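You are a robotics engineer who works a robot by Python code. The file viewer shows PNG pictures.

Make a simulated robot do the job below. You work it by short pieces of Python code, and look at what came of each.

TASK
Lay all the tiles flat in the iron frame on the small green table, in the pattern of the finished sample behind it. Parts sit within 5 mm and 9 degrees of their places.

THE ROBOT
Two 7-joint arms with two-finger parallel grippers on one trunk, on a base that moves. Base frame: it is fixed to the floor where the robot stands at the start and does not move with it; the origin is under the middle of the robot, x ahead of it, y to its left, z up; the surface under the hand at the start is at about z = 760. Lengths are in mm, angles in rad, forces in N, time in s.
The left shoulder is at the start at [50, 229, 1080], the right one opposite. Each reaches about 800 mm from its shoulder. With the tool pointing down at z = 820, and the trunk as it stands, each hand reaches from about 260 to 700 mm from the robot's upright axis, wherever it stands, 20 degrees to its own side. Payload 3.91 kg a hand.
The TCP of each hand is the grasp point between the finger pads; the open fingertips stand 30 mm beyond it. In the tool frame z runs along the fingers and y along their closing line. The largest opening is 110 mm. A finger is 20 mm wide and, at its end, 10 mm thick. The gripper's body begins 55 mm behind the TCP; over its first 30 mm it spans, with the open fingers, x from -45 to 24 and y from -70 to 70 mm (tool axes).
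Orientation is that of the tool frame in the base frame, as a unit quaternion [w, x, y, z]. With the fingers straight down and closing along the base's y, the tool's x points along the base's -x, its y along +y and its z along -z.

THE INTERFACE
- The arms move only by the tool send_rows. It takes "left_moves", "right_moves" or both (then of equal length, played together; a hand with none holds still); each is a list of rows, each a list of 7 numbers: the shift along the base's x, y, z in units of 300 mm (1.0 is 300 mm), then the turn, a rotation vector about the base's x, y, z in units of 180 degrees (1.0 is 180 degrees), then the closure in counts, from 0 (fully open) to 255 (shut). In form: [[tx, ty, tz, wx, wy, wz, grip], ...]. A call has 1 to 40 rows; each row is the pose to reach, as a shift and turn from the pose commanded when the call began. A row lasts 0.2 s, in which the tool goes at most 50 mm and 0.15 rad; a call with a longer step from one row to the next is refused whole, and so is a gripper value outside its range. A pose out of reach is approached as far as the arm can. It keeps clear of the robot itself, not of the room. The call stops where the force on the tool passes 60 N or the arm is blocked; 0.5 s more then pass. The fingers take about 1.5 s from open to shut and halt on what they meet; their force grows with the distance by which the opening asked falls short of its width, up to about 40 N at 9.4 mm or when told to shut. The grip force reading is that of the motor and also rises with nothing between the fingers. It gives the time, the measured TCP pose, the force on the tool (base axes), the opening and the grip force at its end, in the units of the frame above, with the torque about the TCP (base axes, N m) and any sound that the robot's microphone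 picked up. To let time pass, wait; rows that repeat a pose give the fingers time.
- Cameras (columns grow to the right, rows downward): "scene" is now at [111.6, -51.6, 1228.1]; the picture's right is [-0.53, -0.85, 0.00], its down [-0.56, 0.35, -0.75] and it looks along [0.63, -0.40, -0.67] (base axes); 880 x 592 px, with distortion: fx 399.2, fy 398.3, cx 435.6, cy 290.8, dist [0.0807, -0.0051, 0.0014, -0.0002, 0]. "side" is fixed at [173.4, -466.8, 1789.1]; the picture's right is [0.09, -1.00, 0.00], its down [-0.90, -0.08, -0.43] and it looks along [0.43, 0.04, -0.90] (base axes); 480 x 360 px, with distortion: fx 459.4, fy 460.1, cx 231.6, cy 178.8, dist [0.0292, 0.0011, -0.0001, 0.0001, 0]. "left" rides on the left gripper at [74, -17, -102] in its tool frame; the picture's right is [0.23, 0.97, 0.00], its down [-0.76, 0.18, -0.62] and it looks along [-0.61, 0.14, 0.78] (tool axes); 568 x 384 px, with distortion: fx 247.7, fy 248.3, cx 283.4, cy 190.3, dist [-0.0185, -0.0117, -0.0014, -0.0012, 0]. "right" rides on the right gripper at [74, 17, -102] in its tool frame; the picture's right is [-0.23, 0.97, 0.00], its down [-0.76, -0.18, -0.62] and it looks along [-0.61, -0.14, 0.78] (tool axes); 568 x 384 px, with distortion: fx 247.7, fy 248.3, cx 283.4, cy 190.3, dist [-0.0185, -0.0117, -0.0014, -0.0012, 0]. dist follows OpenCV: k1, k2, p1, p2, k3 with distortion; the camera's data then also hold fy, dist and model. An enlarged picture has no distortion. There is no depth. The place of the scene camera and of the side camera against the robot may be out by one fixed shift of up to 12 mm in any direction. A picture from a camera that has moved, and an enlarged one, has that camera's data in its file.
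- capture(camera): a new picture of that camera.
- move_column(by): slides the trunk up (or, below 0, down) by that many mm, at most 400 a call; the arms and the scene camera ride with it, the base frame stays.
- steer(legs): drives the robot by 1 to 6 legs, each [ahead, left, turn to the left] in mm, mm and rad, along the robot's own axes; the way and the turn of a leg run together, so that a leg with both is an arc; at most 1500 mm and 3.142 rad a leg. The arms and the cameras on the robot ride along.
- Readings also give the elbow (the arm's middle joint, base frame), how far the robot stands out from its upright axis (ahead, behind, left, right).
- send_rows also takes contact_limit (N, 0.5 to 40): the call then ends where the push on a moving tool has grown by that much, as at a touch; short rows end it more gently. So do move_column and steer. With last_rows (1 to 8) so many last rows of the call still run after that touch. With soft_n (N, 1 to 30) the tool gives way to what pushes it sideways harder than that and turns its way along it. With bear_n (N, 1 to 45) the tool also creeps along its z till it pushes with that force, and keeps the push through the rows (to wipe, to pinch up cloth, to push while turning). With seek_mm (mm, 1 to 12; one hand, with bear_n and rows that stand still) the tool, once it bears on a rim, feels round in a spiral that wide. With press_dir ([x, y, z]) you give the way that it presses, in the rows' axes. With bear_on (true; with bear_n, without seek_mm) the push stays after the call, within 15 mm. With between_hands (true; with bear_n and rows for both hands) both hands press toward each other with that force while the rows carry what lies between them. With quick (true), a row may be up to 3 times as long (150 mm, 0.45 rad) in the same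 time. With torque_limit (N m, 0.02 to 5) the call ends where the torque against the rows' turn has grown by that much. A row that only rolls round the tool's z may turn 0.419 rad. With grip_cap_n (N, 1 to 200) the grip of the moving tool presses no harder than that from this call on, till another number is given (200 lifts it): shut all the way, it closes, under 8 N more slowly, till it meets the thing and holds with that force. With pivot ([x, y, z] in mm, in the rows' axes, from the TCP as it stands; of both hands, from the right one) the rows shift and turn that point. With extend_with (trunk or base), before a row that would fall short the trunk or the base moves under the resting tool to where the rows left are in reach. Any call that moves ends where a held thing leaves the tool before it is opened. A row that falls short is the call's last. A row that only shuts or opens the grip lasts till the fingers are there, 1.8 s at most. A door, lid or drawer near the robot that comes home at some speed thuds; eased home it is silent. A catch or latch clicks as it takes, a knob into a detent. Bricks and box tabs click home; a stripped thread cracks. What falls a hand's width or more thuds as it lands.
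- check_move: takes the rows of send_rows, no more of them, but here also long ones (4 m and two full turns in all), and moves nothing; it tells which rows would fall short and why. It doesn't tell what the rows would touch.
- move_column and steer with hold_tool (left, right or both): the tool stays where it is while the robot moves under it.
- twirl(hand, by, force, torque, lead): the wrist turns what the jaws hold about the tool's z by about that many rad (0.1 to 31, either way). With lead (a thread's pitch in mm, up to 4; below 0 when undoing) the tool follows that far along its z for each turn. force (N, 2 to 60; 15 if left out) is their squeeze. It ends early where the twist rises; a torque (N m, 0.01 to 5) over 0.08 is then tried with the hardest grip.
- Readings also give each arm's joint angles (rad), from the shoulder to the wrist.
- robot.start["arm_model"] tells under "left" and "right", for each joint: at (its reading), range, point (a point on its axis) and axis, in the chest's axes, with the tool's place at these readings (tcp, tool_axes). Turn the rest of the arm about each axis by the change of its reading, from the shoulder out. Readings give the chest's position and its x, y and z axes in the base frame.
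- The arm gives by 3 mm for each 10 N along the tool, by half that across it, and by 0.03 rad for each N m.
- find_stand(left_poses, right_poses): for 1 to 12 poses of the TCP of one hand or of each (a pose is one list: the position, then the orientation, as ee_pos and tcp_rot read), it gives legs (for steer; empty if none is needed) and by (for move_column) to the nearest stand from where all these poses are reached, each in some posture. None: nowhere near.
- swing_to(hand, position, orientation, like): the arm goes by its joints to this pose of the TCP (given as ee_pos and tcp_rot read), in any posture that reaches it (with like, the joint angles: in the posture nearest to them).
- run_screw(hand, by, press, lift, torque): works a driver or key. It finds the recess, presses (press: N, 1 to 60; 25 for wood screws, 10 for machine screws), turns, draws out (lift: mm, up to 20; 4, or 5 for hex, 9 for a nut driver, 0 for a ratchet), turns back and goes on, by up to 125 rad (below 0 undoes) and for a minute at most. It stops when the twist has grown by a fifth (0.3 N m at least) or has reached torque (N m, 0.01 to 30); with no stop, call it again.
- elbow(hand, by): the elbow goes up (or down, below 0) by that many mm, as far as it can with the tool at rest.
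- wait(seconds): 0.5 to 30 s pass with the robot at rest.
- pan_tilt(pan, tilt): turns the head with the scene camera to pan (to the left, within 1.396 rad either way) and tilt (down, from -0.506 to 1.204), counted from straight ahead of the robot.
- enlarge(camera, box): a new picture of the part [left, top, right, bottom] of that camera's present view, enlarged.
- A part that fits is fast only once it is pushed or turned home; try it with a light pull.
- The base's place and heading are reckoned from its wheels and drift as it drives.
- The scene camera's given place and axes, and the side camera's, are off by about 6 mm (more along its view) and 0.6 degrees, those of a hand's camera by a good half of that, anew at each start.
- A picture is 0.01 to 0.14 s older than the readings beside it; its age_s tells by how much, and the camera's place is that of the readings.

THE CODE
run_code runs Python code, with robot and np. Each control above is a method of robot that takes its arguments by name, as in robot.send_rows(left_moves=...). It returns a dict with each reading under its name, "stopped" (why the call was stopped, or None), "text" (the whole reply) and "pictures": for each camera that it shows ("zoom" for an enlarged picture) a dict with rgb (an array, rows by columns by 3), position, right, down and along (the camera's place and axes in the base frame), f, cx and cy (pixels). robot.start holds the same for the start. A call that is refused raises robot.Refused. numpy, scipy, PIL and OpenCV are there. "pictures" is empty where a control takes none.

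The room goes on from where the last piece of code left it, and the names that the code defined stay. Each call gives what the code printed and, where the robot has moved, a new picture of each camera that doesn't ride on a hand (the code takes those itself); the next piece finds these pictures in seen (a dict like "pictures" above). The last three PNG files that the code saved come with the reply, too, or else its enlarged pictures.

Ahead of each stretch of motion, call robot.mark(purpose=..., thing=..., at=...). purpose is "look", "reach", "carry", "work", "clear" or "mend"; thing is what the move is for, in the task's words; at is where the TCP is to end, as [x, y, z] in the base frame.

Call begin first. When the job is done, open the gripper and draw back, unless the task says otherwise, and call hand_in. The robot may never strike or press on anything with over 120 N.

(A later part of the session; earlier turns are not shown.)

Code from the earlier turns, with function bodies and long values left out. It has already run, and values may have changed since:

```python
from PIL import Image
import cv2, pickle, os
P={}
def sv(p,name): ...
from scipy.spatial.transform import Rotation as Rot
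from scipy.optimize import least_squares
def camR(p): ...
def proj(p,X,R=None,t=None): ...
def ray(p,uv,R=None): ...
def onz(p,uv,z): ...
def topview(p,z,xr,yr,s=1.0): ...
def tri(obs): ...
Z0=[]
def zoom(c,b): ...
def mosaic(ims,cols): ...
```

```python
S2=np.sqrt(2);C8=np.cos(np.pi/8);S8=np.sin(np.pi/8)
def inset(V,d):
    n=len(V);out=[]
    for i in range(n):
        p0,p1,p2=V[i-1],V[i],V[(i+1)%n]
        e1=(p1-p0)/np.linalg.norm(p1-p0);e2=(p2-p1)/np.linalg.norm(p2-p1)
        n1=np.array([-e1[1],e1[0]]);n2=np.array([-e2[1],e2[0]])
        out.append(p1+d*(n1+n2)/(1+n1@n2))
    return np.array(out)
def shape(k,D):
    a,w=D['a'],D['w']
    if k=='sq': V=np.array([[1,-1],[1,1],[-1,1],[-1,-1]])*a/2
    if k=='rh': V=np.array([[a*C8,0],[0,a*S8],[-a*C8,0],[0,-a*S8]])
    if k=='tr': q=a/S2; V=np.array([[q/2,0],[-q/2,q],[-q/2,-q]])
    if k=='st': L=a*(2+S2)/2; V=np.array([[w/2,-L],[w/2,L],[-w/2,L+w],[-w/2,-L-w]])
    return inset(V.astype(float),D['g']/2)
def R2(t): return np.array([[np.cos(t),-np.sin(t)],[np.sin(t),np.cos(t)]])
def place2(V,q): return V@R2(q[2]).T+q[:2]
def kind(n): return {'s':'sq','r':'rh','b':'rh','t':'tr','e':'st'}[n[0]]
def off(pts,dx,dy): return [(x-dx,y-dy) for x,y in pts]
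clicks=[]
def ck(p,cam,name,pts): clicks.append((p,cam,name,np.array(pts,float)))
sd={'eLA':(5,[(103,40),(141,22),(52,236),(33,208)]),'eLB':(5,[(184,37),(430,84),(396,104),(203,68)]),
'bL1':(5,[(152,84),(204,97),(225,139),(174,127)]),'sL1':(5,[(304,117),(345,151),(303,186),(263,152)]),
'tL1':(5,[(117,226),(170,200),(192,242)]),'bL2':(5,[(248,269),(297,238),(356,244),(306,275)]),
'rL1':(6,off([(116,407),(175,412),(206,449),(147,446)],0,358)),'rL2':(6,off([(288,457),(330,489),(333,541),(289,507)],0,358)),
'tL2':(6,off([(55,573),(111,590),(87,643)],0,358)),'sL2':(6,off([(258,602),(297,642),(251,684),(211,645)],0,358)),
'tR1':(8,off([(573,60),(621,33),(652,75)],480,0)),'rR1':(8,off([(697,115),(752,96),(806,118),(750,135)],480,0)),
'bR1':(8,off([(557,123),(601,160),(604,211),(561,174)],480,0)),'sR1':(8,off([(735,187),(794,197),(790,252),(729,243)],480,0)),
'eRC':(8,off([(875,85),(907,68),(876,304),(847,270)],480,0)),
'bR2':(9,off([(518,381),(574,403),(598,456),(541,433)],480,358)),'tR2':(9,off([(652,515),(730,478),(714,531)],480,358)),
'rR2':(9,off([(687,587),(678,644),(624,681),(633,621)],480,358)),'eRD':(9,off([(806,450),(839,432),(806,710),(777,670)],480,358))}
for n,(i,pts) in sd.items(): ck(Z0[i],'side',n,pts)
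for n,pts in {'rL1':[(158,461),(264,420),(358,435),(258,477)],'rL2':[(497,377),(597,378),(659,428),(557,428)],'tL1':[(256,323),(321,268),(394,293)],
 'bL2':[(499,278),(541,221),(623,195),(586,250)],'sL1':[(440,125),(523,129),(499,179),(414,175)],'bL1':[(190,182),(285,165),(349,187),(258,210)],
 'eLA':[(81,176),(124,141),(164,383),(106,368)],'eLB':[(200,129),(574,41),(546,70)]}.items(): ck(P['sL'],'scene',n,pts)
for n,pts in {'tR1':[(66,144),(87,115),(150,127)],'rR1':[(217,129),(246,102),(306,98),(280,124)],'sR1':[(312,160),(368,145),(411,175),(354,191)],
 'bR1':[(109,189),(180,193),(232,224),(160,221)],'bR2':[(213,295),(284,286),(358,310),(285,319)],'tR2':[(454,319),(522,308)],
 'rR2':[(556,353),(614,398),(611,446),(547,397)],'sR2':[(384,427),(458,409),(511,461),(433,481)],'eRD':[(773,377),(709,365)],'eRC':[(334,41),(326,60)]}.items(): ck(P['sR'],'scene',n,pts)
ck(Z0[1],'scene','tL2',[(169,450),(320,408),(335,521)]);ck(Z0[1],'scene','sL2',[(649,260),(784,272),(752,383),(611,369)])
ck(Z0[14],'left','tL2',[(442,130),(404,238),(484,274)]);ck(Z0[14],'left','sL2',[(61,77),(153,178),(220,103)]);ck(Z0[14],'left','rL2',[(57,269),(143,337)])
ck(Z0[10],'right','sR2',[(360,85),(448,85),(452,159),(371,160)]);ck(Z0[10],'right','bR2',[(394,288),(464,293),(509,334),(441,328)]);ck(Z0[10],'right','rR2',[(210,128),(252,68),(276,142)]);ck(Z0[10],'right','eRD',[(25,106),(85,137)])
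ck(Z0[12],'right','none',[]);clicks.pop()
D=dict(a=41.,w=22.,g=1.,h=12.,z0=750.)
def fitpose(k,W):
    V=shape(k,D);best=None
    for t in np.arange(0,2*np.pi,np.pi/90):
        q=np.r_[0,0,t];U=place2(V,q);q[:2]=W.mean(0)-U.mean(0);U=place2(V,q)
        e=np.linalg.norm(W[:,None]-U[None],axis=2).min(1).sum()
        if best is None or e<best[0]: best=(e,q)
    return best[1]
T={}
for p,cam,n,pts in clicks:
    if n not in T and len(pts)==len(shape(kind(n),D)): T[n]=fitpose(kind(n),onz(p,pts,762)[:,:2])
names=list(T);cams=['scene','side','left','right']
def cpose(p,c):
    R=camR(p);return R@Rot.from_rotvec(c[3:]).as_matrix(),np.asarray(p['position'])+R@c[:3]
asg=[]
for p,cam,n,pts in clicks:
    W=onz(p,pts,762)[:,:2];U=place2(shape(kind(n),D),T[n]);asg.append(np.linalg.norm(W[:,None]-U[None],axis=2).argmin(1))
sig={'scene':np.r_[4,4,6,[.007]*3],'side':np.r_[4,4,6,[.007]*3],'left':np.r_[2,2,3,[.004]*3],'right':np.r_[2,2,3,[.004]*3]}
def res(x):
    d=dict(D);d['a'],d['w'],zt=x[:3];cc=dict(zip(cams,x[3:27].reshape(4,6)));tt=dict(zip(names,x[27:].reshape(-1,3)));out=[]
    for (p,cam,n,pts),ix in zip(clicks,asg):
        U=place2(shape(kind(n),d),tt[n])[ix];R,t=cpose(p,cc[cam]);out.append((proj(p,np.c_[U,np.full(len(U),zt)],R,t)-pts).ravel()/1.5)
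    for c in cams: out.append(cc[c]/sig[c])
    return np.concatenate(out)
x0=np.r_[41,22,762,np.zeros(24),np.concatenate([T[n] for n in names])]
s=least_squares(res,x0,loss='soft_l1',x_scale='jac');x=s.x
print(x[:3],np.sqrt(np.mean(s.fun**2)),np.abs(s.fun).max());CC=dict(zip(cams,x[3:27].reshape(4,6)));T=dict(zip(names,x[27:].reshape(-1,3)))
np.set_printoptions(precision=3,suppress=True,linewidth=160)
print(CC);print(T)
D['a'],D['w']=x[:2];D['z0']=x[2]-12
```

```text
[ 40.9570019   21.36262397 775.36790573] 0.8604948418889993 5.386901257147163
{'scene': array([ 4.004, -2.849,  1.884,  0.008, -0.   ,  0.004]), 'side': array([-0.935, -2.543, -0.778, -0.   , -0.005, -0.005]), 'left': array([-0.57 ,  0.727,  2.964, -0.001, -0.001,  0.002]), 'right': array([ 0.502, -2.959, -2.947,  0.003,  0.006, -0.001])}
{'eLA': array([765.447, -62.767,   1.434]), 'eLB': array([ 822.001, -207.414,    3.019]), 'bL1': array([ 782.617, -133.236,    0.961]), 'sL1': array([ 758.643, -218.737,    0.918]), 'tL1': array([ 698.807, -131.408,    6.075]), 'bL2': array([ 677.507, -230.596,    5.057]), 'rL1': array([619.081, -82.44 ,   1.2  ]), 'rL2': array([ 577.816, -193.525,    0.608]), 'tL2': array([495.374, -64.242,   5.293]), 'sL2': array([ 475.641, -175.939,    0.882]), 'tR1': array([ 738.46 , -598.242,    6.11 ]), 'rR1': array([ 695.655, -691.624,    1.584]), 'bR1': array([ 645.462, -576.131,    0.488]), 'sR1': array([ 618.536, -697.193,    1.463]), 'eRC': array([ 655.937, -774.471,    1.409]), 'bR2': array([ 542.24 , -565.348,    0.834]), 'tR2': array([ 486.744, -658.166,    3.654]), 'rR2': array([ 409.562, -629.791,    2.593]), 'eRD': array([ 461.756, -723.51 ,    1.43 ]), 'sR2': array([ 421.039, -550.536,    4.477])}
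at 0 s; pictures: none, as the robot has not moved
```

```python
from scipy.ndimage import map_coordinates, gaussian_filter1d
def quatR(q): return Rot.from_quat([q[1],q[2],q[3],q[0]]).as_matrix()
def prism_planes(U,zb,zt):
    e=np.roll(U,-1,0)-U;n=np.c_[e[:,1],-e[:,0]];n/=np.linalg.norm(n,axis=1)[:,None]
    N=np.vstack([np.c_[n,np.zeros(len(n))],[0,0,1],[0,0,-1]]);d=np.r_[(n*U).sum(1),zt,-zb];return N,d
def box_planes(lo,hi,R,t):
    N=np.vstack([R.T,-R.T]);d=np.r_[np.array(hi)+R.T@t,-(np.array(lo)+R.T@t)];return N,d
def hidden(c,X,solids,eps=0.05):
    Dv=X-c;L=np.linalg.norm(Dv,axis=1);hid=np.zeros(len(X),bool)
    for N,d in solids:
        den=Dv@N.T;num=(d-eps-N@c)[None]
        with np.errstate(divide='ignore',invalid='ignore'): t=num/den
        t0=np.where(den<0,t,-np.inf).max(1);t1=np.where(den>0,t,np.inf).min(1)
        hid|=(t0<t1)&(t1>0)&(t0<1-0.3/L)
    return hid
def grip_solids(pos,R,width,m=1.5):
    s=[];w=width/2
    for sg in (1,-1):
        ys=sorted([sg*(w-m),sg*(w+10+m)]);s.append(box_planes([-10-m,ys[0],-10],[10+m,ys[1],30+m],R,pos))
        ys=sorted([sg*(w-m),sg*(w+16+m)]);s.append(box_planes([-12-m,ys[0],-60],[12+m,ys[1],10],R,pos))
    s.append(box_planes([-45,-85,-130],[26,85,-53],R,pos));return s
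# an edge = (A,B) in 3D; objects give lists of edges
def tile_edges(U,zb,zt):
    n=len(U);E=[]
    for i in range(n): E.append([np.r_[U[i],zt],np.r_[U[(i+1)%n],zt]])
    for i in range(n): E.append([np.r_[U[i],zb],np.r_[U[(i+1)%n],zb]])
    for i in range(n): E.append([np.r_[U[i],zb],np.r_[U[i],zt]])
    return np.array(E)
def tile_edge_types(U,c):
    n=len(U);e=np.roll(U,-1,0)-U;nn=np.c_[e[:,1],-e[:,0]];nn/=np.linalg.norm(nn,axis=1)[:,None]
    f=((c[:2]-U)*nn).sum(1)>0
    return [('int' if f[i] else 'sil') for i in range(n)]+[('sil' if f[i] else None) for i in range(n)]+[('sil' if f[i]!=f[i-1] else None) for i in range(n)]
def sq(h): return np.array([[h,-h],[h,h],[-h,h],[-h,-h]],float)
def frame_edges(q,D):
    O=place2(sq(D['Fo']/2),q);I=place2(sq(D['Fi']/2),q);z=D['z0']
    return np.concatenate([tile_edges(O,z,z+D['hr'])[:8],tile_edges(I,z+D['hf'],z+D['hr'])[:8]])
def frame_edge_types(q,D,c):
    O=place2(sq(D['Fo']/2),q);I=place2(sq(D['Fi']/2),q);a=tile_edge_types(O,c)[:8];b=tile_edge_types(I,c)[:4]
    return a+[('sil' if t=='int' else 'int') for t in b]+[(None if t=='int' else 'sil') for t in b]
def frame_solids(q,D):
    o,i=D['Fo']/2,D['Fi']/2;out=[]
    for k in range(4):
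        V=np.array([[o,-o],[o,o],[i,o],[i,-o]]);out.append(prism_planes(place2(V,np.r_[q[:2],q[2]+k*np.pi/2]),D['z0'],D['z0']+D['hr']))
    return out
def fimg(p):
    if 'fl' not in p: p['fl']=np.sqrt(p['rgb'].astype(np.float32)/255+0.01)*255
    return p['fl']
def search(p,R,t,E,types,solids,rad,use=('sil',),seg=7.,margin=1.5,ming=3.):
    im=fimg(p);H,W=im.shape[:2];out=[]
    for k,(A,B) in enumerate(E):
        if types[k] not in use: continue
        L=np.linalg.norm(B-A)
        if L<2*margin+2: continue
        m=max(1,int(round((L-2*margin)/seg)));bs=np.linspace(margin/L,1-margin/L,m+1)
        ss=np.linspace(bs[:-1],bs[1:],9).T;X=A+ss[...,None]*(B-A)
        if (((X-t)@R)[...,2]<20).any(): continue
        uv=proj(p,X,R,t);hid=hidden(t,X.reshape(-1,3),solids).reshape(m,9).any(1)
        for j in range(m):
            u=uv[j]
            if hid[j] or u[:,0].min()<rad+2 or u[:,1].min()<rad+2 or u[:,0].max()>W-rad-3 or u[:,1].max()>H-rad-3: continue
            tv=u[-1]-u[0];l=np.linalg.norm(tv)
            if l<4: continue
            tv/=l;nv=np.array([-tv[1],tv[0]]);so=np.arange(-rad-1.5,rad+1.51,0.25)
            uu=np.linspace(u[0],u[-1],max(5,int(l)));G=(uu[:,None]+so[None,:,None]*nv).astype(np.float32)
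            pr=cv2.remap(im,G[...,0],G[...,1],cv2.INTER_LINEAR).mean(0)
            g=np.linalg.norm(gaussian_filter1d(pr,2.5,axis=0,order=1,mode='nearest'),axis=1)*4
            pk=[i for i in range(4,len(so)-4) if g[i]>=g[i-1] and g[i]>g[i+1] and g[i]>ming]
            if not pk: continue
            i=max(pk,key=lambda i:g[i]*np.exp(-0.5*(so[i]/(0.8*rad))**2))
            d=so[i]+0.25*0.5*(g[i-1]-g[i+1])/(g[i-1]-2*g[i]+g[i+1])
            out.append((k,ss[j,4],*(u[4]+d*nv),*nv,g[i]))
    return np.array(out).reshape(-1,7)
def eres(p,R,t,E,M):
    k=M[:,0].astype(int);X=E[k,0]+M[:,1:2]*(E[k,1]-E[k,0]);return ((proj(p,X,R,t)-M[:,2:4])*M[:,4:6]).sum(1)
def draw(p,R,t,items,sc=1):
    im=cv2.resize(p['rgb'],None,fx=sc,fy=sc,interpolation=cv2.INTER_CUBIC).copy()
    for E,types,M in items:
        for k,(A,B) in enumerate(E):
            if types[k] is None or min((A-t)@R[:,2],(B-t)@R[:,2])<20: continue
            uv=(proj(p,np.linspace(A,B,8),R,t)+0.5)*sc-0.5
            if np.abs(uv).max()<1e4: cv2.polylines(im,[np.round(uv*16).astype(np.int32)],False,(0,255,255),1,cv2.LINE_AA,4)
        if M is not None:
            for m in M: cv2.circle(im,tuple(int(v) for v in np.round(((m[2:4]+0.5)*sc-0.5)*16)),24,(255,0,255),-1,cv2.LINE_AA,4)
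    return im
R_,t_=cpose(P['sF'],CC['scene']);d=ray(P['sF'],[[82,173],[513,62],[786,354],[278,520],[104,168],[503,78],[755,343],[288,491]],R_);W=t_+d*((774-t_[2])/d[:,2])[:,None]
print(W,np.linalg.norm(W[:4]-np.roll(W[:4],1,0),axis=1),np.linalg.norm(W[4:]-np.roll(W[4:],1,0),axis=1))
F=np.r_[W[:4,:2].mean(0),-0.16];D.update(Fo=204.,Fi=185.,hr=11.,hf=4.)
st=robot.start
GS=grip_solids(np.array(st['left_ee_pos']),quatR(st['left_tcp_rot']),110,4)+grip_solids(np.array(st['right_ee_pos']),quatR(st['right_tcp_rot']),110,4)
GS.append(box_planes([-60,-60,-300],[200,60,-100],quatR(st['right_tcp_rot']),np.array(st['right_ee_pos'])))
def objE(n,q,D): return frame_edges(q,D) if n=='F' else tile_edges(place2(shape(kind(n),D),q),D['z0'],D['z0']+D['h'])
def objT(n,q,D,c): return frame_edge_types(q,D,c) if n=='F' else tile_edge_types(place2(shape(kind(n),D),q),c)
T['F']=F;names=list(T);dk=['a','w','g','h','z0','Fo','Fi','hr','hf']
def ba(views,rad):
    global D,CC,T
    obs=[]
    for p in views:
        R,t=cpose(p,CC[p['cam']]);sol=(GS[:-1] if p['cam']!='side' else GS)+frame_solids(T['F'],D);p['items']=[]
        for n in names:
            E=objE(n,T[n],D);ty=objT(n,T[n],D,t);M=search(p,R,t,E,ty,sol,rad,seg=10 if n!='F' else 20)
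            if len(M): obs.append((p,n,M));p['items'].append((E,ty,M))
    nd=len(dk)
    def un(x):
        d=dict(D);d.update(zip(dk,x[:nd]));return d,dict(zip(cams,x[nd:nd+24].reshape(4,6))),dict(zip(names,x[nd+24:].reshape(-1,3)))
    def res(x):
        d,cc,tt=un(x);EE={n:objE(n,tt[n],d) for n in names};ps={id(p):cpose(p,cc[p['cam']]) for p in views}
        return np.concatenate([eres(p,*ps[id(p)],EE[n],M)/0.7 for p,n,M in obs]+[cc[c]/sig[c] for c in cams])
    x0=np.r_[[D[k] for k in dk],np.concatenate([CC[c] for c in cams]),np.concatenate([T[n] for n in names])]
    s=least_squares(res,x0,loss='cauchy',f_scale=1.5,x_scale='jac',max_nfev=12);D,CC,T=un(s.x)
    print(len(s.fun),np.median(np.abs(s.fun))*0.7,{k:round(float(D[k]),2) for k in D})
import time;t0=time.time()
for rad in (8,4): ba(Z0,rad);print(time.time()-t0)
print(CC,T['F'])
for i,nm in zip((0,2,11),'abc'):
    p=Z0[i];Image.fromarray(draw(p,*cpose(p,CC[p['cam']]),p['items'],1.5)).save(nm+'.png')
```

```text
[[ 638.498 -302.954  774.   ]
 [ 605.26  -507.944  774.   ]
 [ 400.594 -474.075  774.   ]
 [ 434.582 -269.597  774.   ]
 [ 636.523 -312.438  774.   ]
 [ 597.769 -496.196  774.   ]
 [ 411.126 -468.54   774.   ]
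 [ 443.651 -279.579  774.   ]] [206.626 207.668 207.45  207.284] [195.651 187.8   188.681 191.74 ]
1294 0.3935020694005114 {'a': 41.36, 'w': 21.58, 'g': 0.84, 'h': 12.63, 'z0': 763.25, 'Fo': 207.52, 'Fi': 185.32, 'hr': 11.84, 'hf': 8.0}
4.0672688484191895
1307 0.20410388839849353 {'a': 41.35, 'w': 21.59, 'g': 1.25, 'h': 13.15, 'z0': 767.21, 'Fo': 206.71, 'Fi': 183.52, 'hr': 12.45, 'hf': 9.04}
11.860042333602905
{'scene': array([ 2.965, -6.632,  1.997,  0.007,  0.002,  0.006]), 'side': array([ 1.188, -3.857,  1.627, -0.001, -0.007, -0.001]), 'left': array([-0.271,  1.317,  1.938, -0.003, -0.004, -0.003]), 'right': array([ 0.216, -0.388, -3.618,  0.005,  0.009,  0.006])} [ 517.74  -387.049   -0.163]
at 0 s; pictures: a.png, b.png, c.png
```

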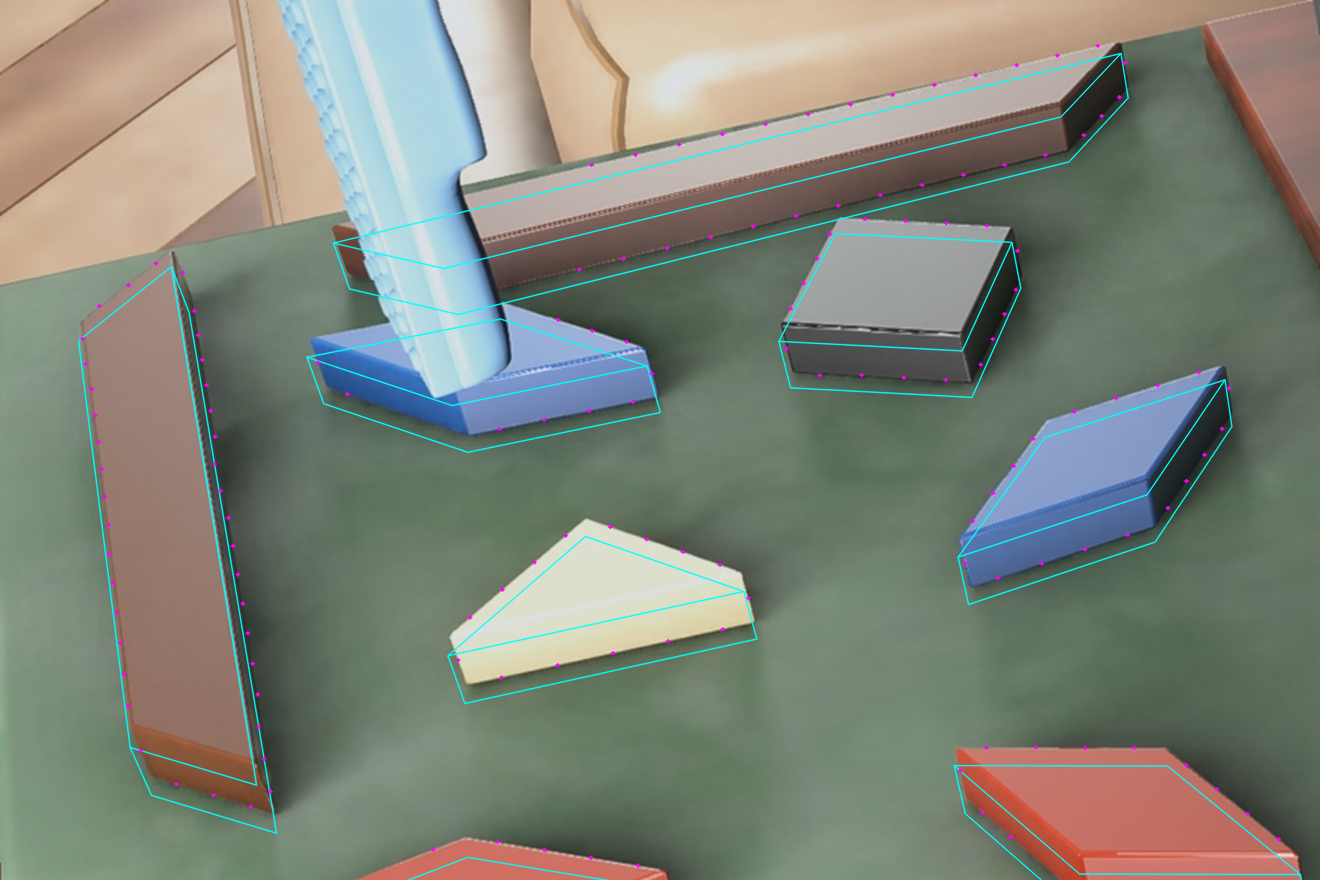

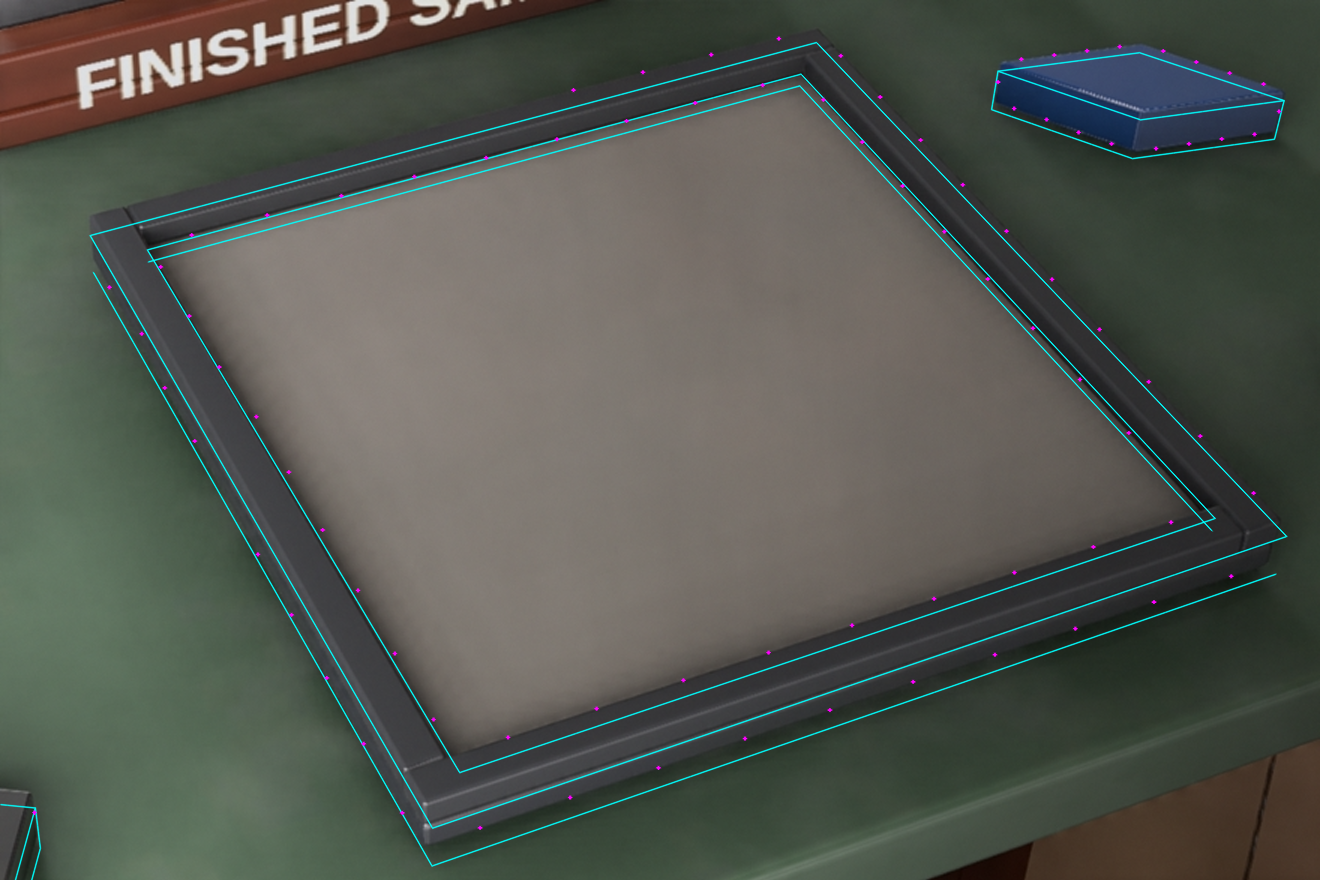

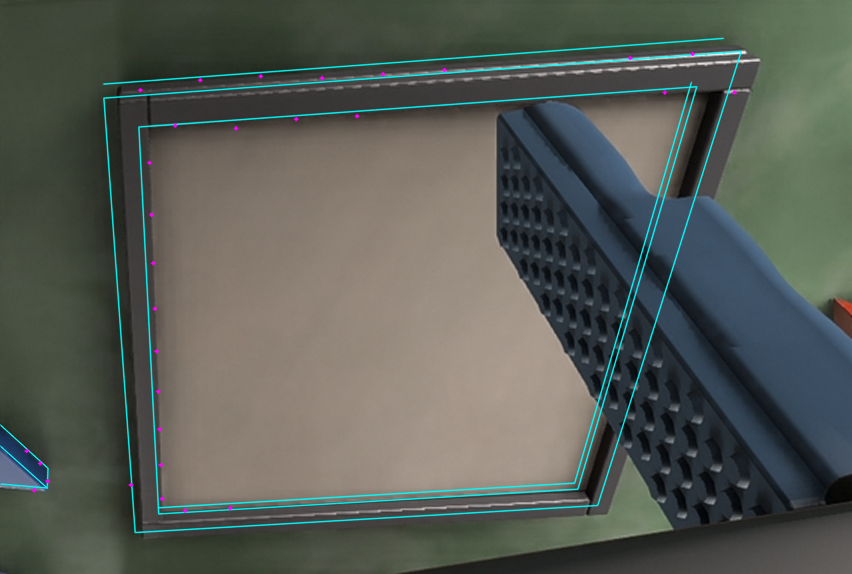

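```python
def redraw(p,sc=1.5):
    R,t=cpose(p,CC[p['cam']]);sol=(GS[:-1] if p['cam']!='side' else GS)+frame_solids(T['F'],D);it=[]
    for n in names:
        E=objE(n,T[n],D);ty=objT(n,T[n],D,t);it.append((E,ty,search(p,R,t,E,ty,sol,3,seg=10 if n!='F' else 20)))
    return draw(p,R,t,it,sc)
D['hf']=6.5
for rad in (8,6,4,3): ba(Z0,rad)
print(CC,T['F'])
for i,nm in zip((14,2,11),'abc'): Image.fromarray(redraw(Z0[i])).save(nm+'.png')
```

```text
1282 0.2545543043775489 {'a': 41.35, 'w': 21.48, 'g': 1.27, 'h': 13.18, 'z0': 767.21, 'Fo': 205.98, 'Fi': 184.31, 'hr': 13.24, 'hf': 8.72}
1285 0.20675666646997173 {'a': 41.58, 'w': 21.66, 'g': 1.32, 'h': 13.25, 'z0': 765.55, 'Fo': 204.22, 'Fi': 188.26, 'hr': 16.19, 'hf': 8.19}
1295 0.22698276251370794 {'a': 41.55, 'w': 21.66, 'g': 1.29, 'h': 13.23, 'z0': 765.43, 'Fo': 203.78, 'Fi': 188.68, 'hr': 16.78, 'hf': 8.33}
1300 0.221052940453183 {'a': 41.52, 'w': 21.66, 'g': 1.27, 'h': 13.22, 'z0': 765.51, 'Fo': 203.78, 'Fi': 188.56, 'hr': 16.82, 'hf': 8.45}
{'scene': array([ 2.394, -5.763,  1.161,  0.007,  0.001,  0.007]), 'side': array([ 2.474, -1.965,  0.411,  0.002, -0.008, -0.   ]), 'left': array([ 0.172,  0.011,  2.863, -0.008, -0.001, -0.004]), 'right': array([ 0.681, -1.215, -3.067,  0.003,  0.009,  0.006])} [ 517.873 -384.811   -0.163]
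at 0 s; pictures: a.png, b.png, c.png
```

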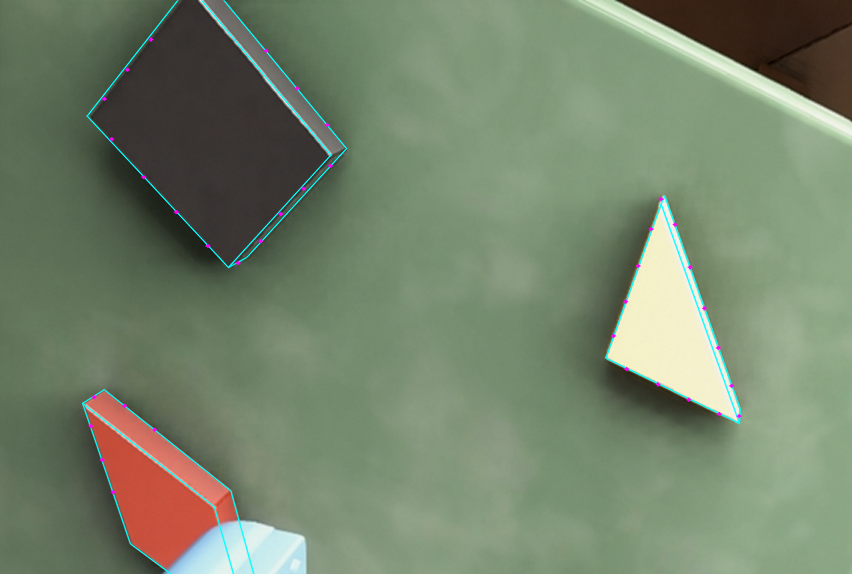

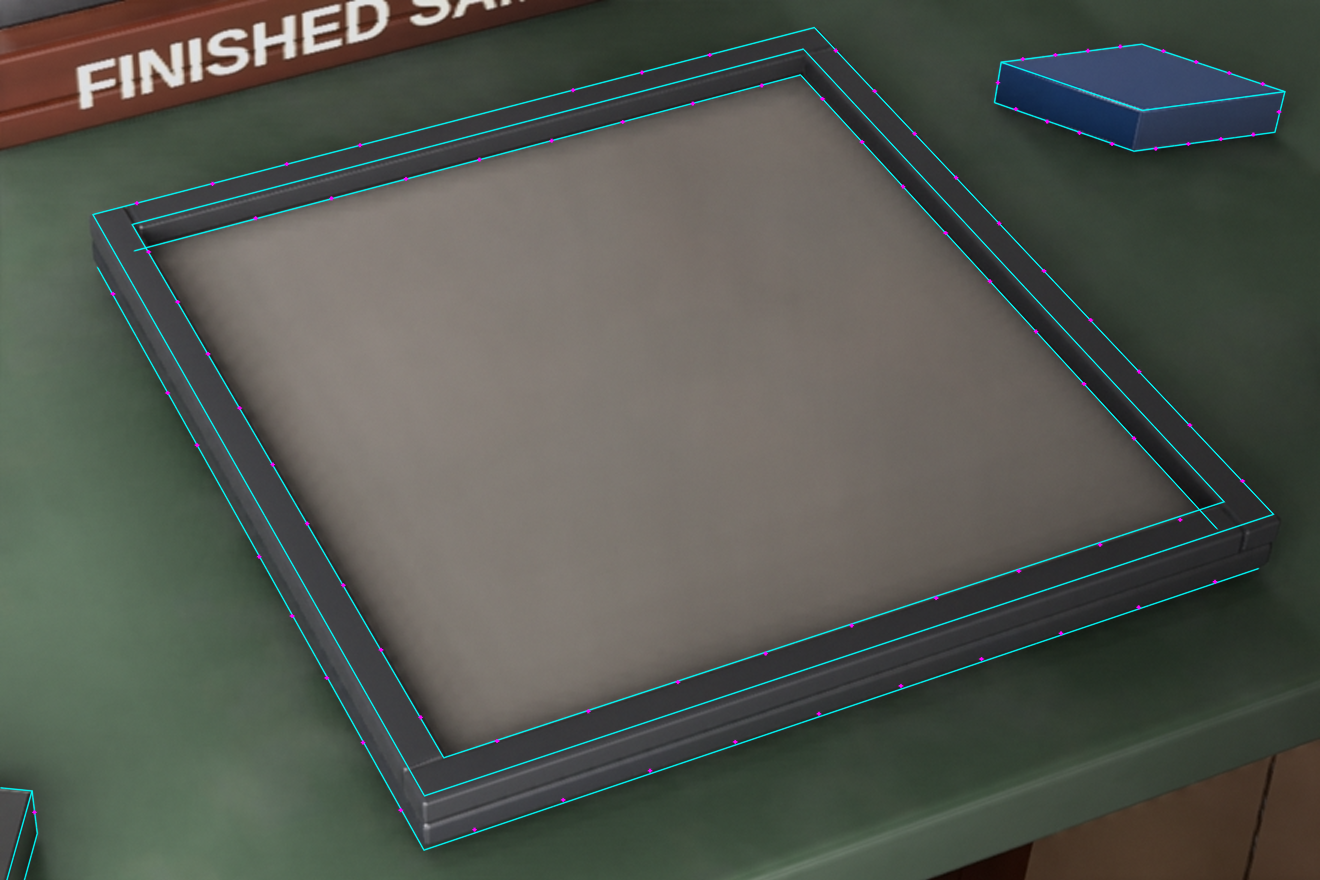

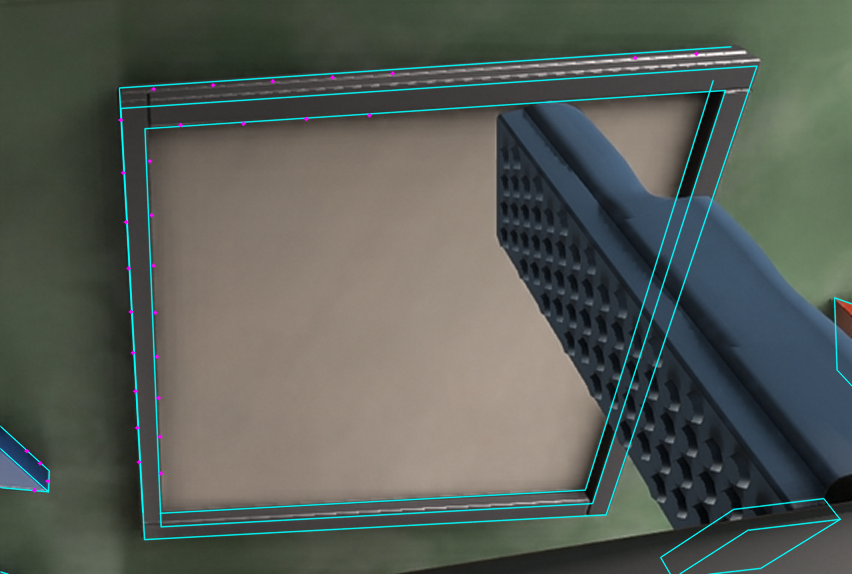

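```python
AM=robot.start['arm_model']
def fk(hand,q):
    m=AM[hand];R=np.eye(3);t=np.zeros(3);ax=[];pt=[]
    for i in range(7):
        a=np.array(m['axis'][i]);a=a/np.linalg.norm(a);p=np.array(m['point'][i])
        ax.append(R@a);pt.append(R@p+t)
        Ri=Rot.from_rotvec(a*(q[i]-m['at'][i])).as_matrix();t=R@(p-Ri@p)+t;R=R@Ri
    return R@np.array(m['tcp'])+t,R@np.array(m['tool_axes']).T,np.array(ax),np.array(pt)
def Rdown(yaw): return Rot.from_euler('z',yaw).as_matrix()@np.diag([-1.,1,-1])
def Rq(R):
    q=Rot.from_matrix(R).as_quat();return [float(q[3]),float(q[0]),float(q[1]),float(q[2])]
Fq=T['F'].copy();uv_=R2(Fq[2])
for n in names: print(n,np.round((T[n][:2]-Fq[:2])@uv_,0),round(np.degrees(T[n][2]-Fq[2])%360))
def pose(xy,z,yaw): return [float(xy[0]),float(xy[1]),float(z)]+Rq(Rdown(yaw))
zg=765.5+13.3-5+30
th=Fq[2]
Lp=[pose(T['eLB'],zg,th+np.pi/2),pose(T['eLB'],zg+50,th+np.pi/2),pose(T['eLA'],zg,th),pose(T['bL1'],zg,th),pose(T['tL2'],zg,th),pose(Fq[:2]+uv_@[-82,0],zg+8,th-np.pi/2),pose(Fq[:2]+uv_@[82,0],zg+8,th-np.pi/2),pose(Fq[:2]+uv_@[0,-30],zg+8,th)]
Rp=[pose(T['eRC'],zg,th),pose(T['tR1'],zg,th),pose(T['sR2'],zg,th),pose(Fq[:2]+uv_@[-82,0],zg+8,th+np.pi/2),pose(Fq[:2]+uv_@[0,30],zg+8,th)]
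r=robot.find_stand(left_poses=Lp,right_poses=Rp);print(r)
```

```text
eLA [195. 358.] 91
eLB [274. 225.] 182
bL1 [223. 292.] 64
sL1 [212. 203.] 62
tL1 [139. 280.] 356
bL2 [134. 178.] 298
rL1 [ 53. 316.] 77
rL2 [ 30. 200.] 44
tL2 [-72. 314.] 312
sL2 [-74. 200.] 60
tR1 [ 252. -174.] 359
rR1 [ 224. -273.] 100
bR1 [ 156. -167.] 38
sR1 [ 148. -290.] 91
eRC [ 197. -360.] 90
bR2 [  52. -173.] 56
tR2 [  13. -273.] 218
rR2 [ -68. -257.] 158
eRD [  -1. -340.] 91
sR2 [ -69. -178.] 266
F [0. 0.] 0
{'stopped': None, 'text': 'legs: None\nby: None', 'legs': None, 'by': None, 'pictures': {}}
at 0 s; pictures: scene, side
```

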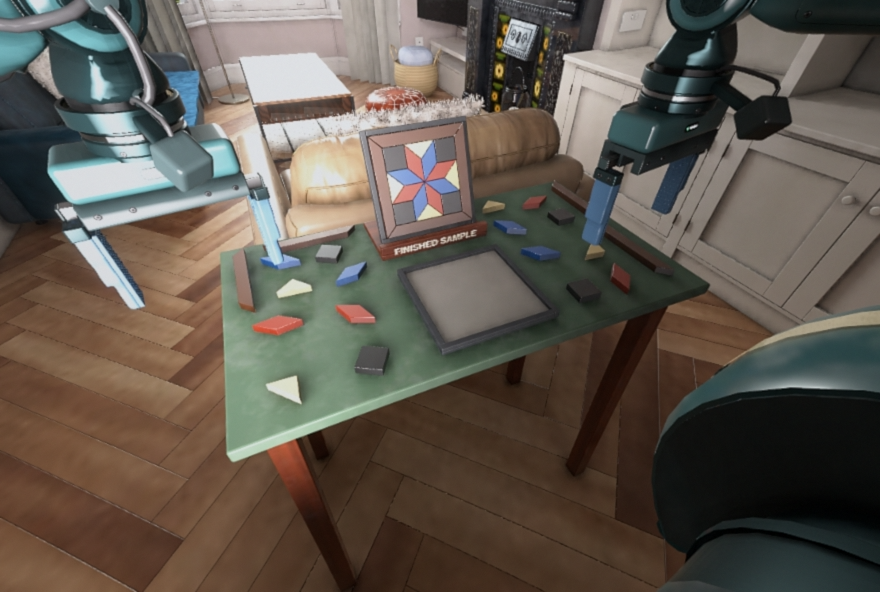

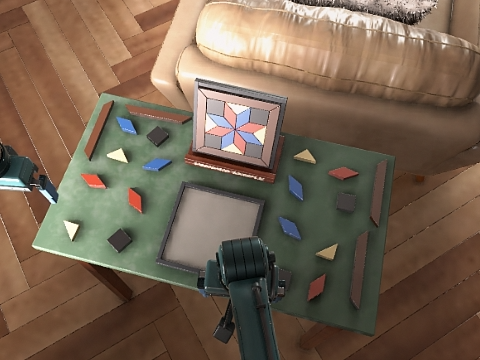

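```python
def vpose(u,v,z,yaw,d): return pose([u+d+0.5,v-0.7],z,yaw)
for d in (350,375,400):
    for nm,h,a in [('eLB','left',(274,225,zg,np.pi/2)),('eLB-','left',(274,225,zg,-np.pi/2)),('eLA','left',(195,358,zg,0)),('bL1','left',(223,292,zg,0)),('near+','left',(-82,0,zg+8,np.pi/2)),('near-','left',(-82,0,zg+8,-np.pi/2)),('ctr','left',(0,-30,zg+8,0)),('tR1','right',(252,-174,zg,0))]:
        r=robot.find_stand(**{h+'_poses':[vpose(*a,d)]});print(d,nm,r['legs'],r['by'])
```

```text
350 eLB [[150.0, 0.0, 0.0]] 0.0
350 eLB- [[150.0, 0.0, 0.0]] 0.0
350 eLA [[75.0, 0.0, 0.0]] 0.0
350 bL1 [[75.0, 0.0, 0.0]] 0.0
350 near+ [] 0.0
350 near- [] 0.0
350 ctr [] 0.0
350 tR1 [[75.0, 0.0, 0.0]] 0.0
375 eLB [[150.0, 0.0, 0.0]] 0.0
375 eLB- [[150.0, 0.0, 0.0]] 0.0
375 eLA [[75.0, 0.0, 0.0]] 0.0
375 bL1 [[75.0, 0.0, 0.0]] 0.0
375 near+ [] 0.0
375 near- [] 0.0
375 ctr [] 0.0
375 tR1 [[150.0, 0.0, 0.0]] 0.0
400 eLB [[150.0, 0.0, 0.0]] 0.0
400 eLB- [[150.0, 0.0, 0.0]] 0.0
400 eLA [[75.0, 75.0, 0.0]] 0.0
400 bL1 [[150.0, 0.0, 0.0]] 0.0
400 near+ [] 0.0
400 near- [] 0.0
400 ctr [] 0.0
400 tR1 [[150.0, 0.0, 0.0]] 0.0
at 0 s; pictures: scene, side
```

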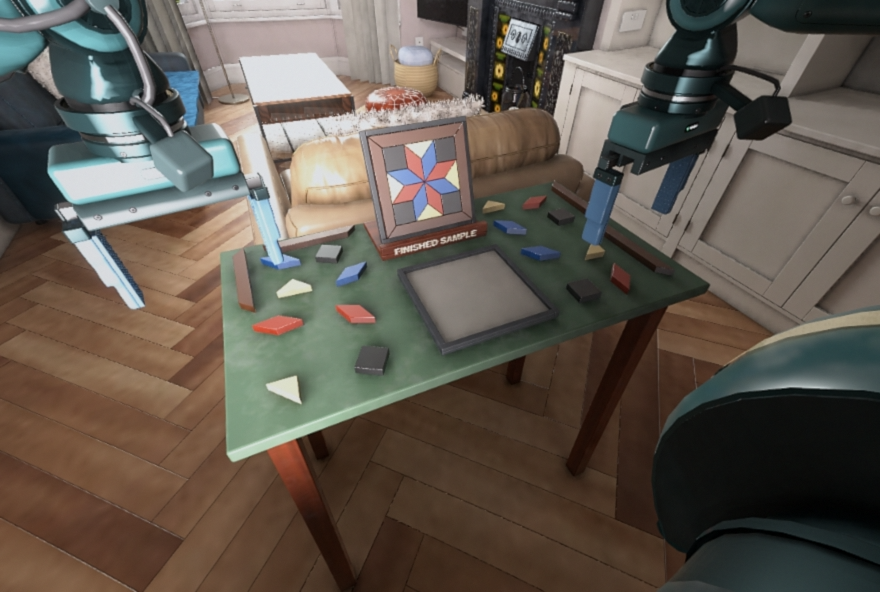

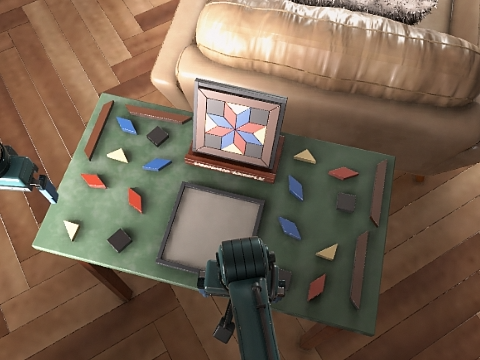

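```python
def row_to(p0,R0,p1,R1,g): return list((np.array(p1)-p0)/300)+list(Rot.from_matrix(R1@R0.T).as_rotvec()/np.pi)+[g]
def chk(h,pts):
    p0=np.array(st[h+'_ee_pos']);R0=quatR(st[h+'_tcp_rot'])
    rows=[[float(v) for v in row_to(p0,R0,p[:3],Rdown(p[3]),0)] for p in pts]
    return robot.check_move(**{h+'_moves':rows})['text']
for x in (560,590,610,630,650):
    print('L',x,chk('left',[(x,225,zg+60,np.pi/2),(x,225,zg,np.pi/2)]))
for x in (560,590):
    print('LA',x,chk('left',[(x,358,zg+60,0),(x,358,zg,0)]))
for x in (200,230,260):
    for yaw in (-np.pi/2,np.pi/2):
        print('near',x,yaw,chk('left',[(x,0,zg+60,yaw),(x,0,zg+8,yaw)]))
```

```text
L 560 every row is in reach
L 590 every row is in reach
L 610 every row is in reach
L 630 every row is in reach
L 650 every row is in reach
LA 560 every row is in reach
LA 590 every row is in reach
near 200 -1.5707963267948966 every row is in reach
near 200 1.5707963267948966 every row is in reach
near 230 -1.5707963267948966 every row is in reach
near 230 1.5707963267948966 every row is in reach
near 260 -1.5707963267948966 every row is in reach
near 260 1.5707963267948966 every row is in reach
at 0 s; pictures: scene, side
```

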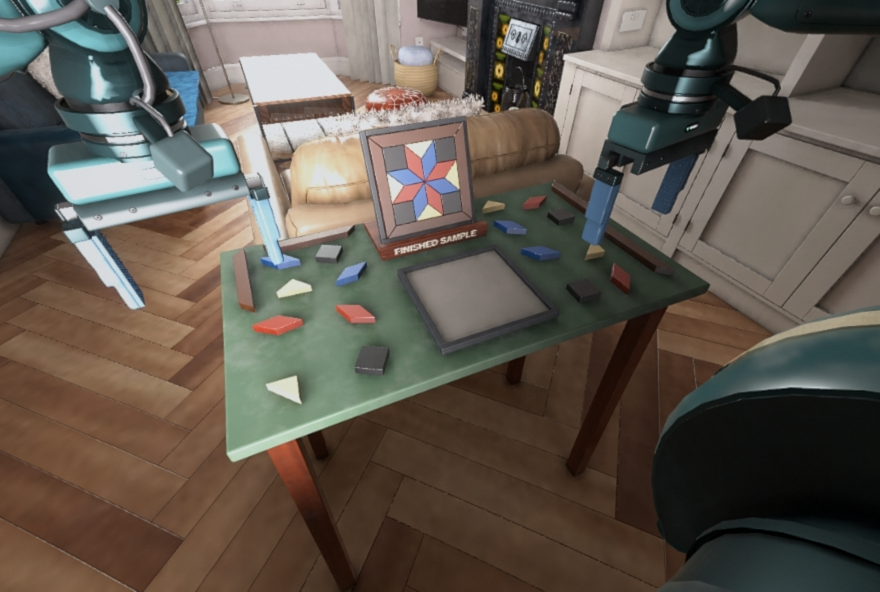

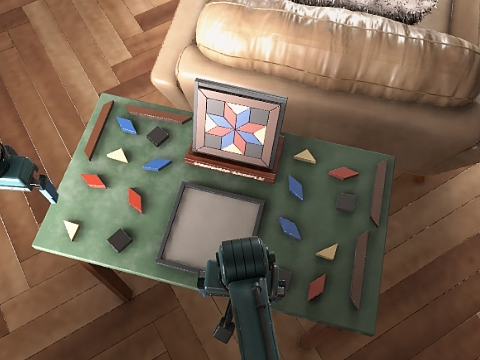

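```python
for nm,W in [('feet',onz(P['scene0'],[[346,588],[576,472],[320,457],[514,383]],0)),('edge',onz(P['scene0'],[[228,455],[710,285]],765))]:
    print(nm,(W[:,:2]-Fq[:2])@uv_)
robot.mark(purpose='look',thing='the floor between the base and the green table',at=[float(v) for v in st['right_ee_pos']])
r=robot.pan_tilt(pan=0.0,tilt=1.05);print(r['text'])
```

```text
feet [[-113.115  358.375]
 [-105.215 -341.806]
 [ 237.458  361.986]
 [ 237.545 -337.239]]
edge [[-147.968  396.704]
 [-143.472 -377.189]]
clock: 1.4
left_ee_pos: [489.2, -36.8, 1007.0]
left_tcp_rot: [0.0, 0.0, 1.0, 0.0]
left_ft_force: [0.0, 0.6, -0.5]
left_wrist_torque: [-0.03, -0.01, -0.03]
left_gripper_width: 110.1
left_finger_force: 0.0
left_joint angles: [1.819, 0.063, -1.552, 1.203, -1.353, 1.691, -1.986]
left_elbow: [351.1, 228.4, 1156.1]
right_ee_pos: [338.7, -466.3, 1000.0]
right_tcp_rot: [0.001, 0.0, 1.0, 0.0]
right_ft_force: [-0.2, -0.1, -0.3]
right_wrist_torque: [0.02, 0.03, -0.01]
right_gripper_width: 109.9
right_finger_force: 0.1
right_joint angles: [0.25, 1.923, -0.154, 1.888, 1.929, -1.566, 0.244]
right_elbow: [44.6, -522.0, 1186.3]
trunk travel left (down, up): [-300.0, 203.0]
robot x, y, heading: [-3.4, 3.0, -0.004]
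stands out: [534.0, 295.0, 295.0, 586.0]
chest position: [0.5, -0.7, 1080.0]
chest axes: [[1.0, 0.0, 0.0], [0.0, 1.0, 0.0], [0.0, 0.0, 1.0]]
head pan, tilt: [0.002, 1.052]
at 1 s; pictures: scene, side
```

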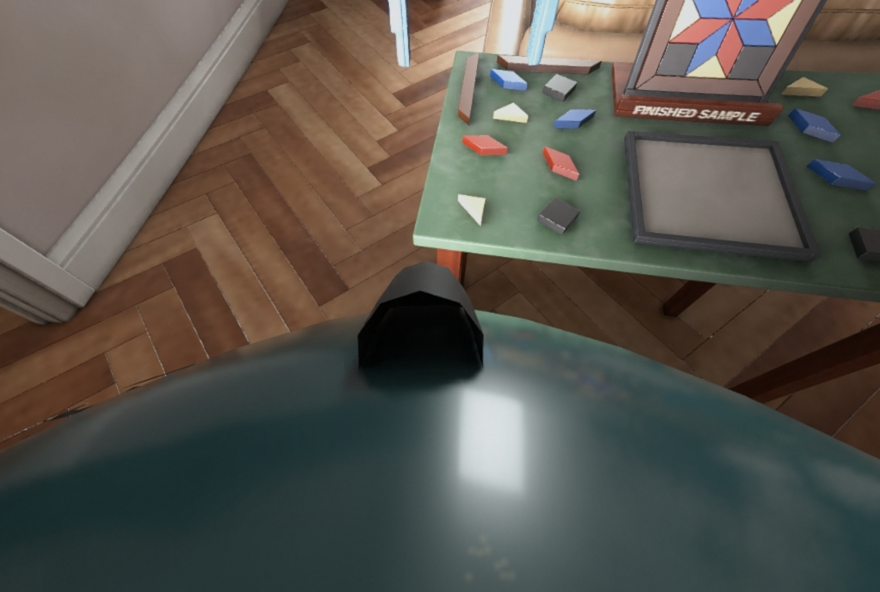

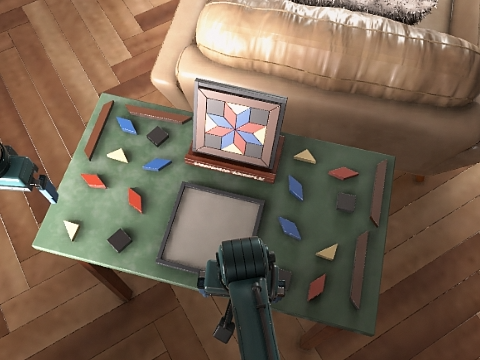

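```python
P['scene1']=seen['scene'];print(P['scene1']['position'])
print('cupboard foot',onz(P['scene0'],[[715,290],[790,335],[620,240]],0))
print('cupboard foot (right cam)',onz(P['right0'],[[0,128],[60,188],[110,255]],0))
print('wall',onz(P['scene1'],[[75,315],[280,15]],0))
def tric(obs):
    A=np.zeros((3,3));b=np.zeros(3)
    for p,c,uv in obs:
        R,t=cpose(p,CC[c]);d=ray(p,uv,R)[0];M=np.eye(3)-np.outer(d,d);A+=M;b+=M@t
    X=np.linalg.solve(A,b);return np.r_[(X[:2]-Fq[:2])@uv_,X[2]]
for nm,a,b in [('topL',(359,132),(195,80)),('topR',(467,117),(287,98)),('botL',(380,243),(193,150)),('baseL',(381,260),(185,164)),('baseR',(487,234),(274,183))]:
    print(nm,tric([(P['scene0'],'scene',a),(P['side0'],'side',b)]))
```

```text
[ 104.4    0.1 1200. ]
cupboard foot [[  620.421 -1845.926     0.   ]
 [  321.385 -1822.891     0.   ]
 [ 1104.152 -1824.044     0.   ]]
cupboard foot (right cam) [[  421.461 -1923.696     0.   ]
 [  813.224 -1897.471     0.   ]
 [ 1421.401 -2014.781     0.   ]]
wall [[ 700.787 1144.531    0.   ]
 [2490.502  833.844    0.   ]]
topL [262.596 102.154 972.253]
topR [ 262.357 -105.467  972.278]
botL [192.768 103.801 781.383]
baseL [156.082 114.723 768.269]
baseR [ 157.899 -114.118  768.144]
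at 1 s; pictures: none, as the robot has not moved
```

```python
th=Fq[2];mid=Fq[:2]+uv_@[-470,5];leg=R2(-th/2)@mid/np.sinc(th/2/np.pi)
fin=Fq[:2]+uv_@[-355,5];print(mid,leg,fin)
tcp=fin+uv_@np.array(st['right_ee_pos'][:2])
robot.mark(purpose='reach',thing='the tiles on the green table',at=[float(tcp[0]),float(tcp[1]),1000.0])
r=robot.steer(legs=[[float(leg[0]),float(leg[1]),float(th)],[115.0,0.0,0.0]]);print(r['text']);last=r
```

```text
[  54.886 -303.769] [  79.468 -298.635] [ 168.368 -322.391]
clock: 5.6
left_ee_pos: [645.5, -434.6, 1006.4]
left_tcp_rot: [0.001, 0.083, 0.997, 0.0]
left_ft_force: [0.1, 0.1, -0.8]
left_wrist_torque: [0.04, 0.03, 0.0]
left_gripper_width: 110.1
left_finger_force: 0.1
left_joint angles: [1.819, 0.063, -1.552, 1.203, -1.353, 1.691, -1.986]
left_elbow: [552.3, -151.3, 1155.7]
right_ee_pos: [425.1, -836.6, 1000.5]
right_tcp_rot: [0.0, 0.084, 0.996, -0.001]
right_ft_force: [0.2, 0.4, -0.2]
right_wrist_torque: [-0.01, 0.02, 0.0]
right_gripper_width: 109.9
right_finger_force: 0.1
right_joint angles: [0.25, 1.923, -0.154, 1.888, 1.929, -1.566, 0.244]
right_elbow: [128.0, -841.0, 1186.1]
trunk travel left (down, up): [-300.0, 203.0]
robot x, y, heading: [171.3, -324.3, -0.166]
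stands out: [534.0, 295.0, 295.0, 586.0]
chest position: [167.9, -319.4, 1080.3]
chest axes: [[0.9863, -0.1648, -0.0004], [0.1648, 0.9863, 0.0002], [0.0004, -0.0002, 1.0]]
head pan, tilt: [0.002, 1.052]
at 6 s; pictures: scene, side
```

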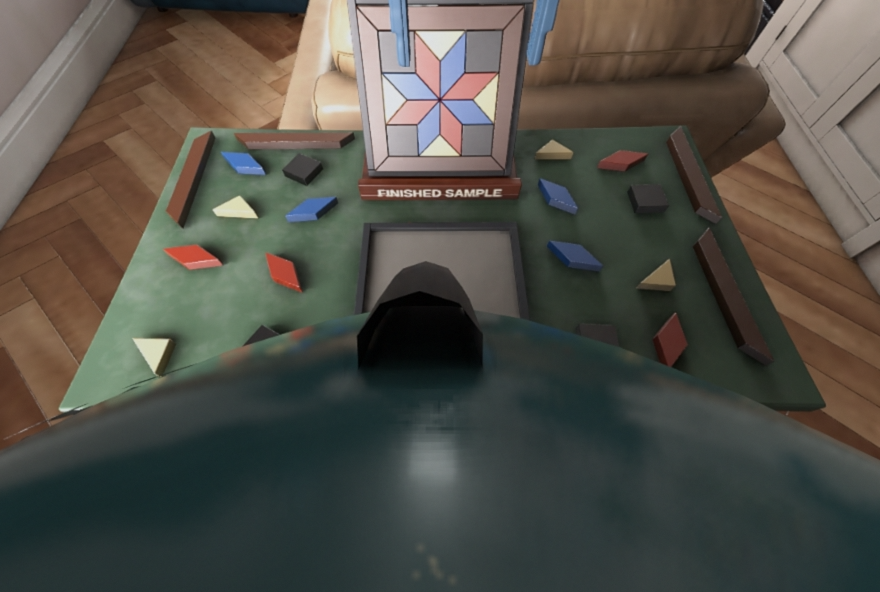

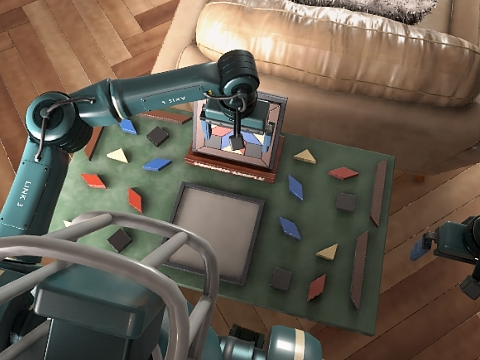

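```python
st1=last
for c in ['left','right']:
    r=robot.capture(camera=c); P[c+'1']=r['pictures'][c];P[c+'1']['cam']=c
Image.fromarray(mosaic([P['left1']['rgb'],P['right1']['rgb']],2)).save('a.png')
FZ={'left':[zoom('left',[120,90,215,154]),zoom('left',[345,140,440,204])],'right':[zoom('right',[140,150,235,214]),zoom('right',[355,105,450,169])]}
Image.fromarray(mosaic([p['rgb'] for p in FZ['left']+FZ['right']],2)).save('b.png')
for h in FZ:
    R=quatR(st1[h+'_tcp_rot']);t=np.array(st1[h+'_ee_pos'])
    for p in FZ[h]:
        print(h,p['f'],p['cx'],p['cy'],R.T@(p['position']-t),(R.T@camR(p)).T.ravel())
        for sg in (-1,1): print(proj(p,t+np.array([[10,sg*55,30],[-10,sg*55,30],[10,sg*65,30]])@R.T).ravel())
```

```text
left 1450.6 968.5 593.7 [  74.549  -17.383 -102.052] [ 0.228  0.974 -0.001 -0.762  0.178 -0.623 -0.606  0.143  0.783]
[423.798 173.719 423.727 356.025 313.957 150.301]
[1496.65   402.456 1417.742  550.601 1583.353  420.942]
left 1451.9 -361.7 298.7 [  74.549  -17.383 -102.052] [ 0.228  0.974 -0.001 -0.762  0.178 -0.623 -0.606  0.143  0.783]
[ -906.89   -121.657  -906.961    60.812 -1016.83   -145.096]
[166.923 107.285  87.945 255.563 253.704 125.787]
right 1467.7 855.0 239.9 [  73.82    17.074 -101.947] [-0.225  0.974 -0.002 -0.763 -0.177 -0.622 -0.606 -0.139  0.783]
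[313.658  40.57  393.893 191.689 225.332  59.316]
[1403.592 -190.76  1403.264   -5.296 1514.87  -214.377]
right 1440.7 -417.9 504.0 [  73.82    17.074 -101.947] [-0.225  0.974 -0.002 -0.763 -0.177 -0.622 -0.606 -0.139  0.783]
[ -949.284   308.337  -870.524   456.676 -1035.985   326.738]
[120.6    81.263 120.278 263.315 229.831  58.079]
at 6 s; pictures: a.png, b.png
```

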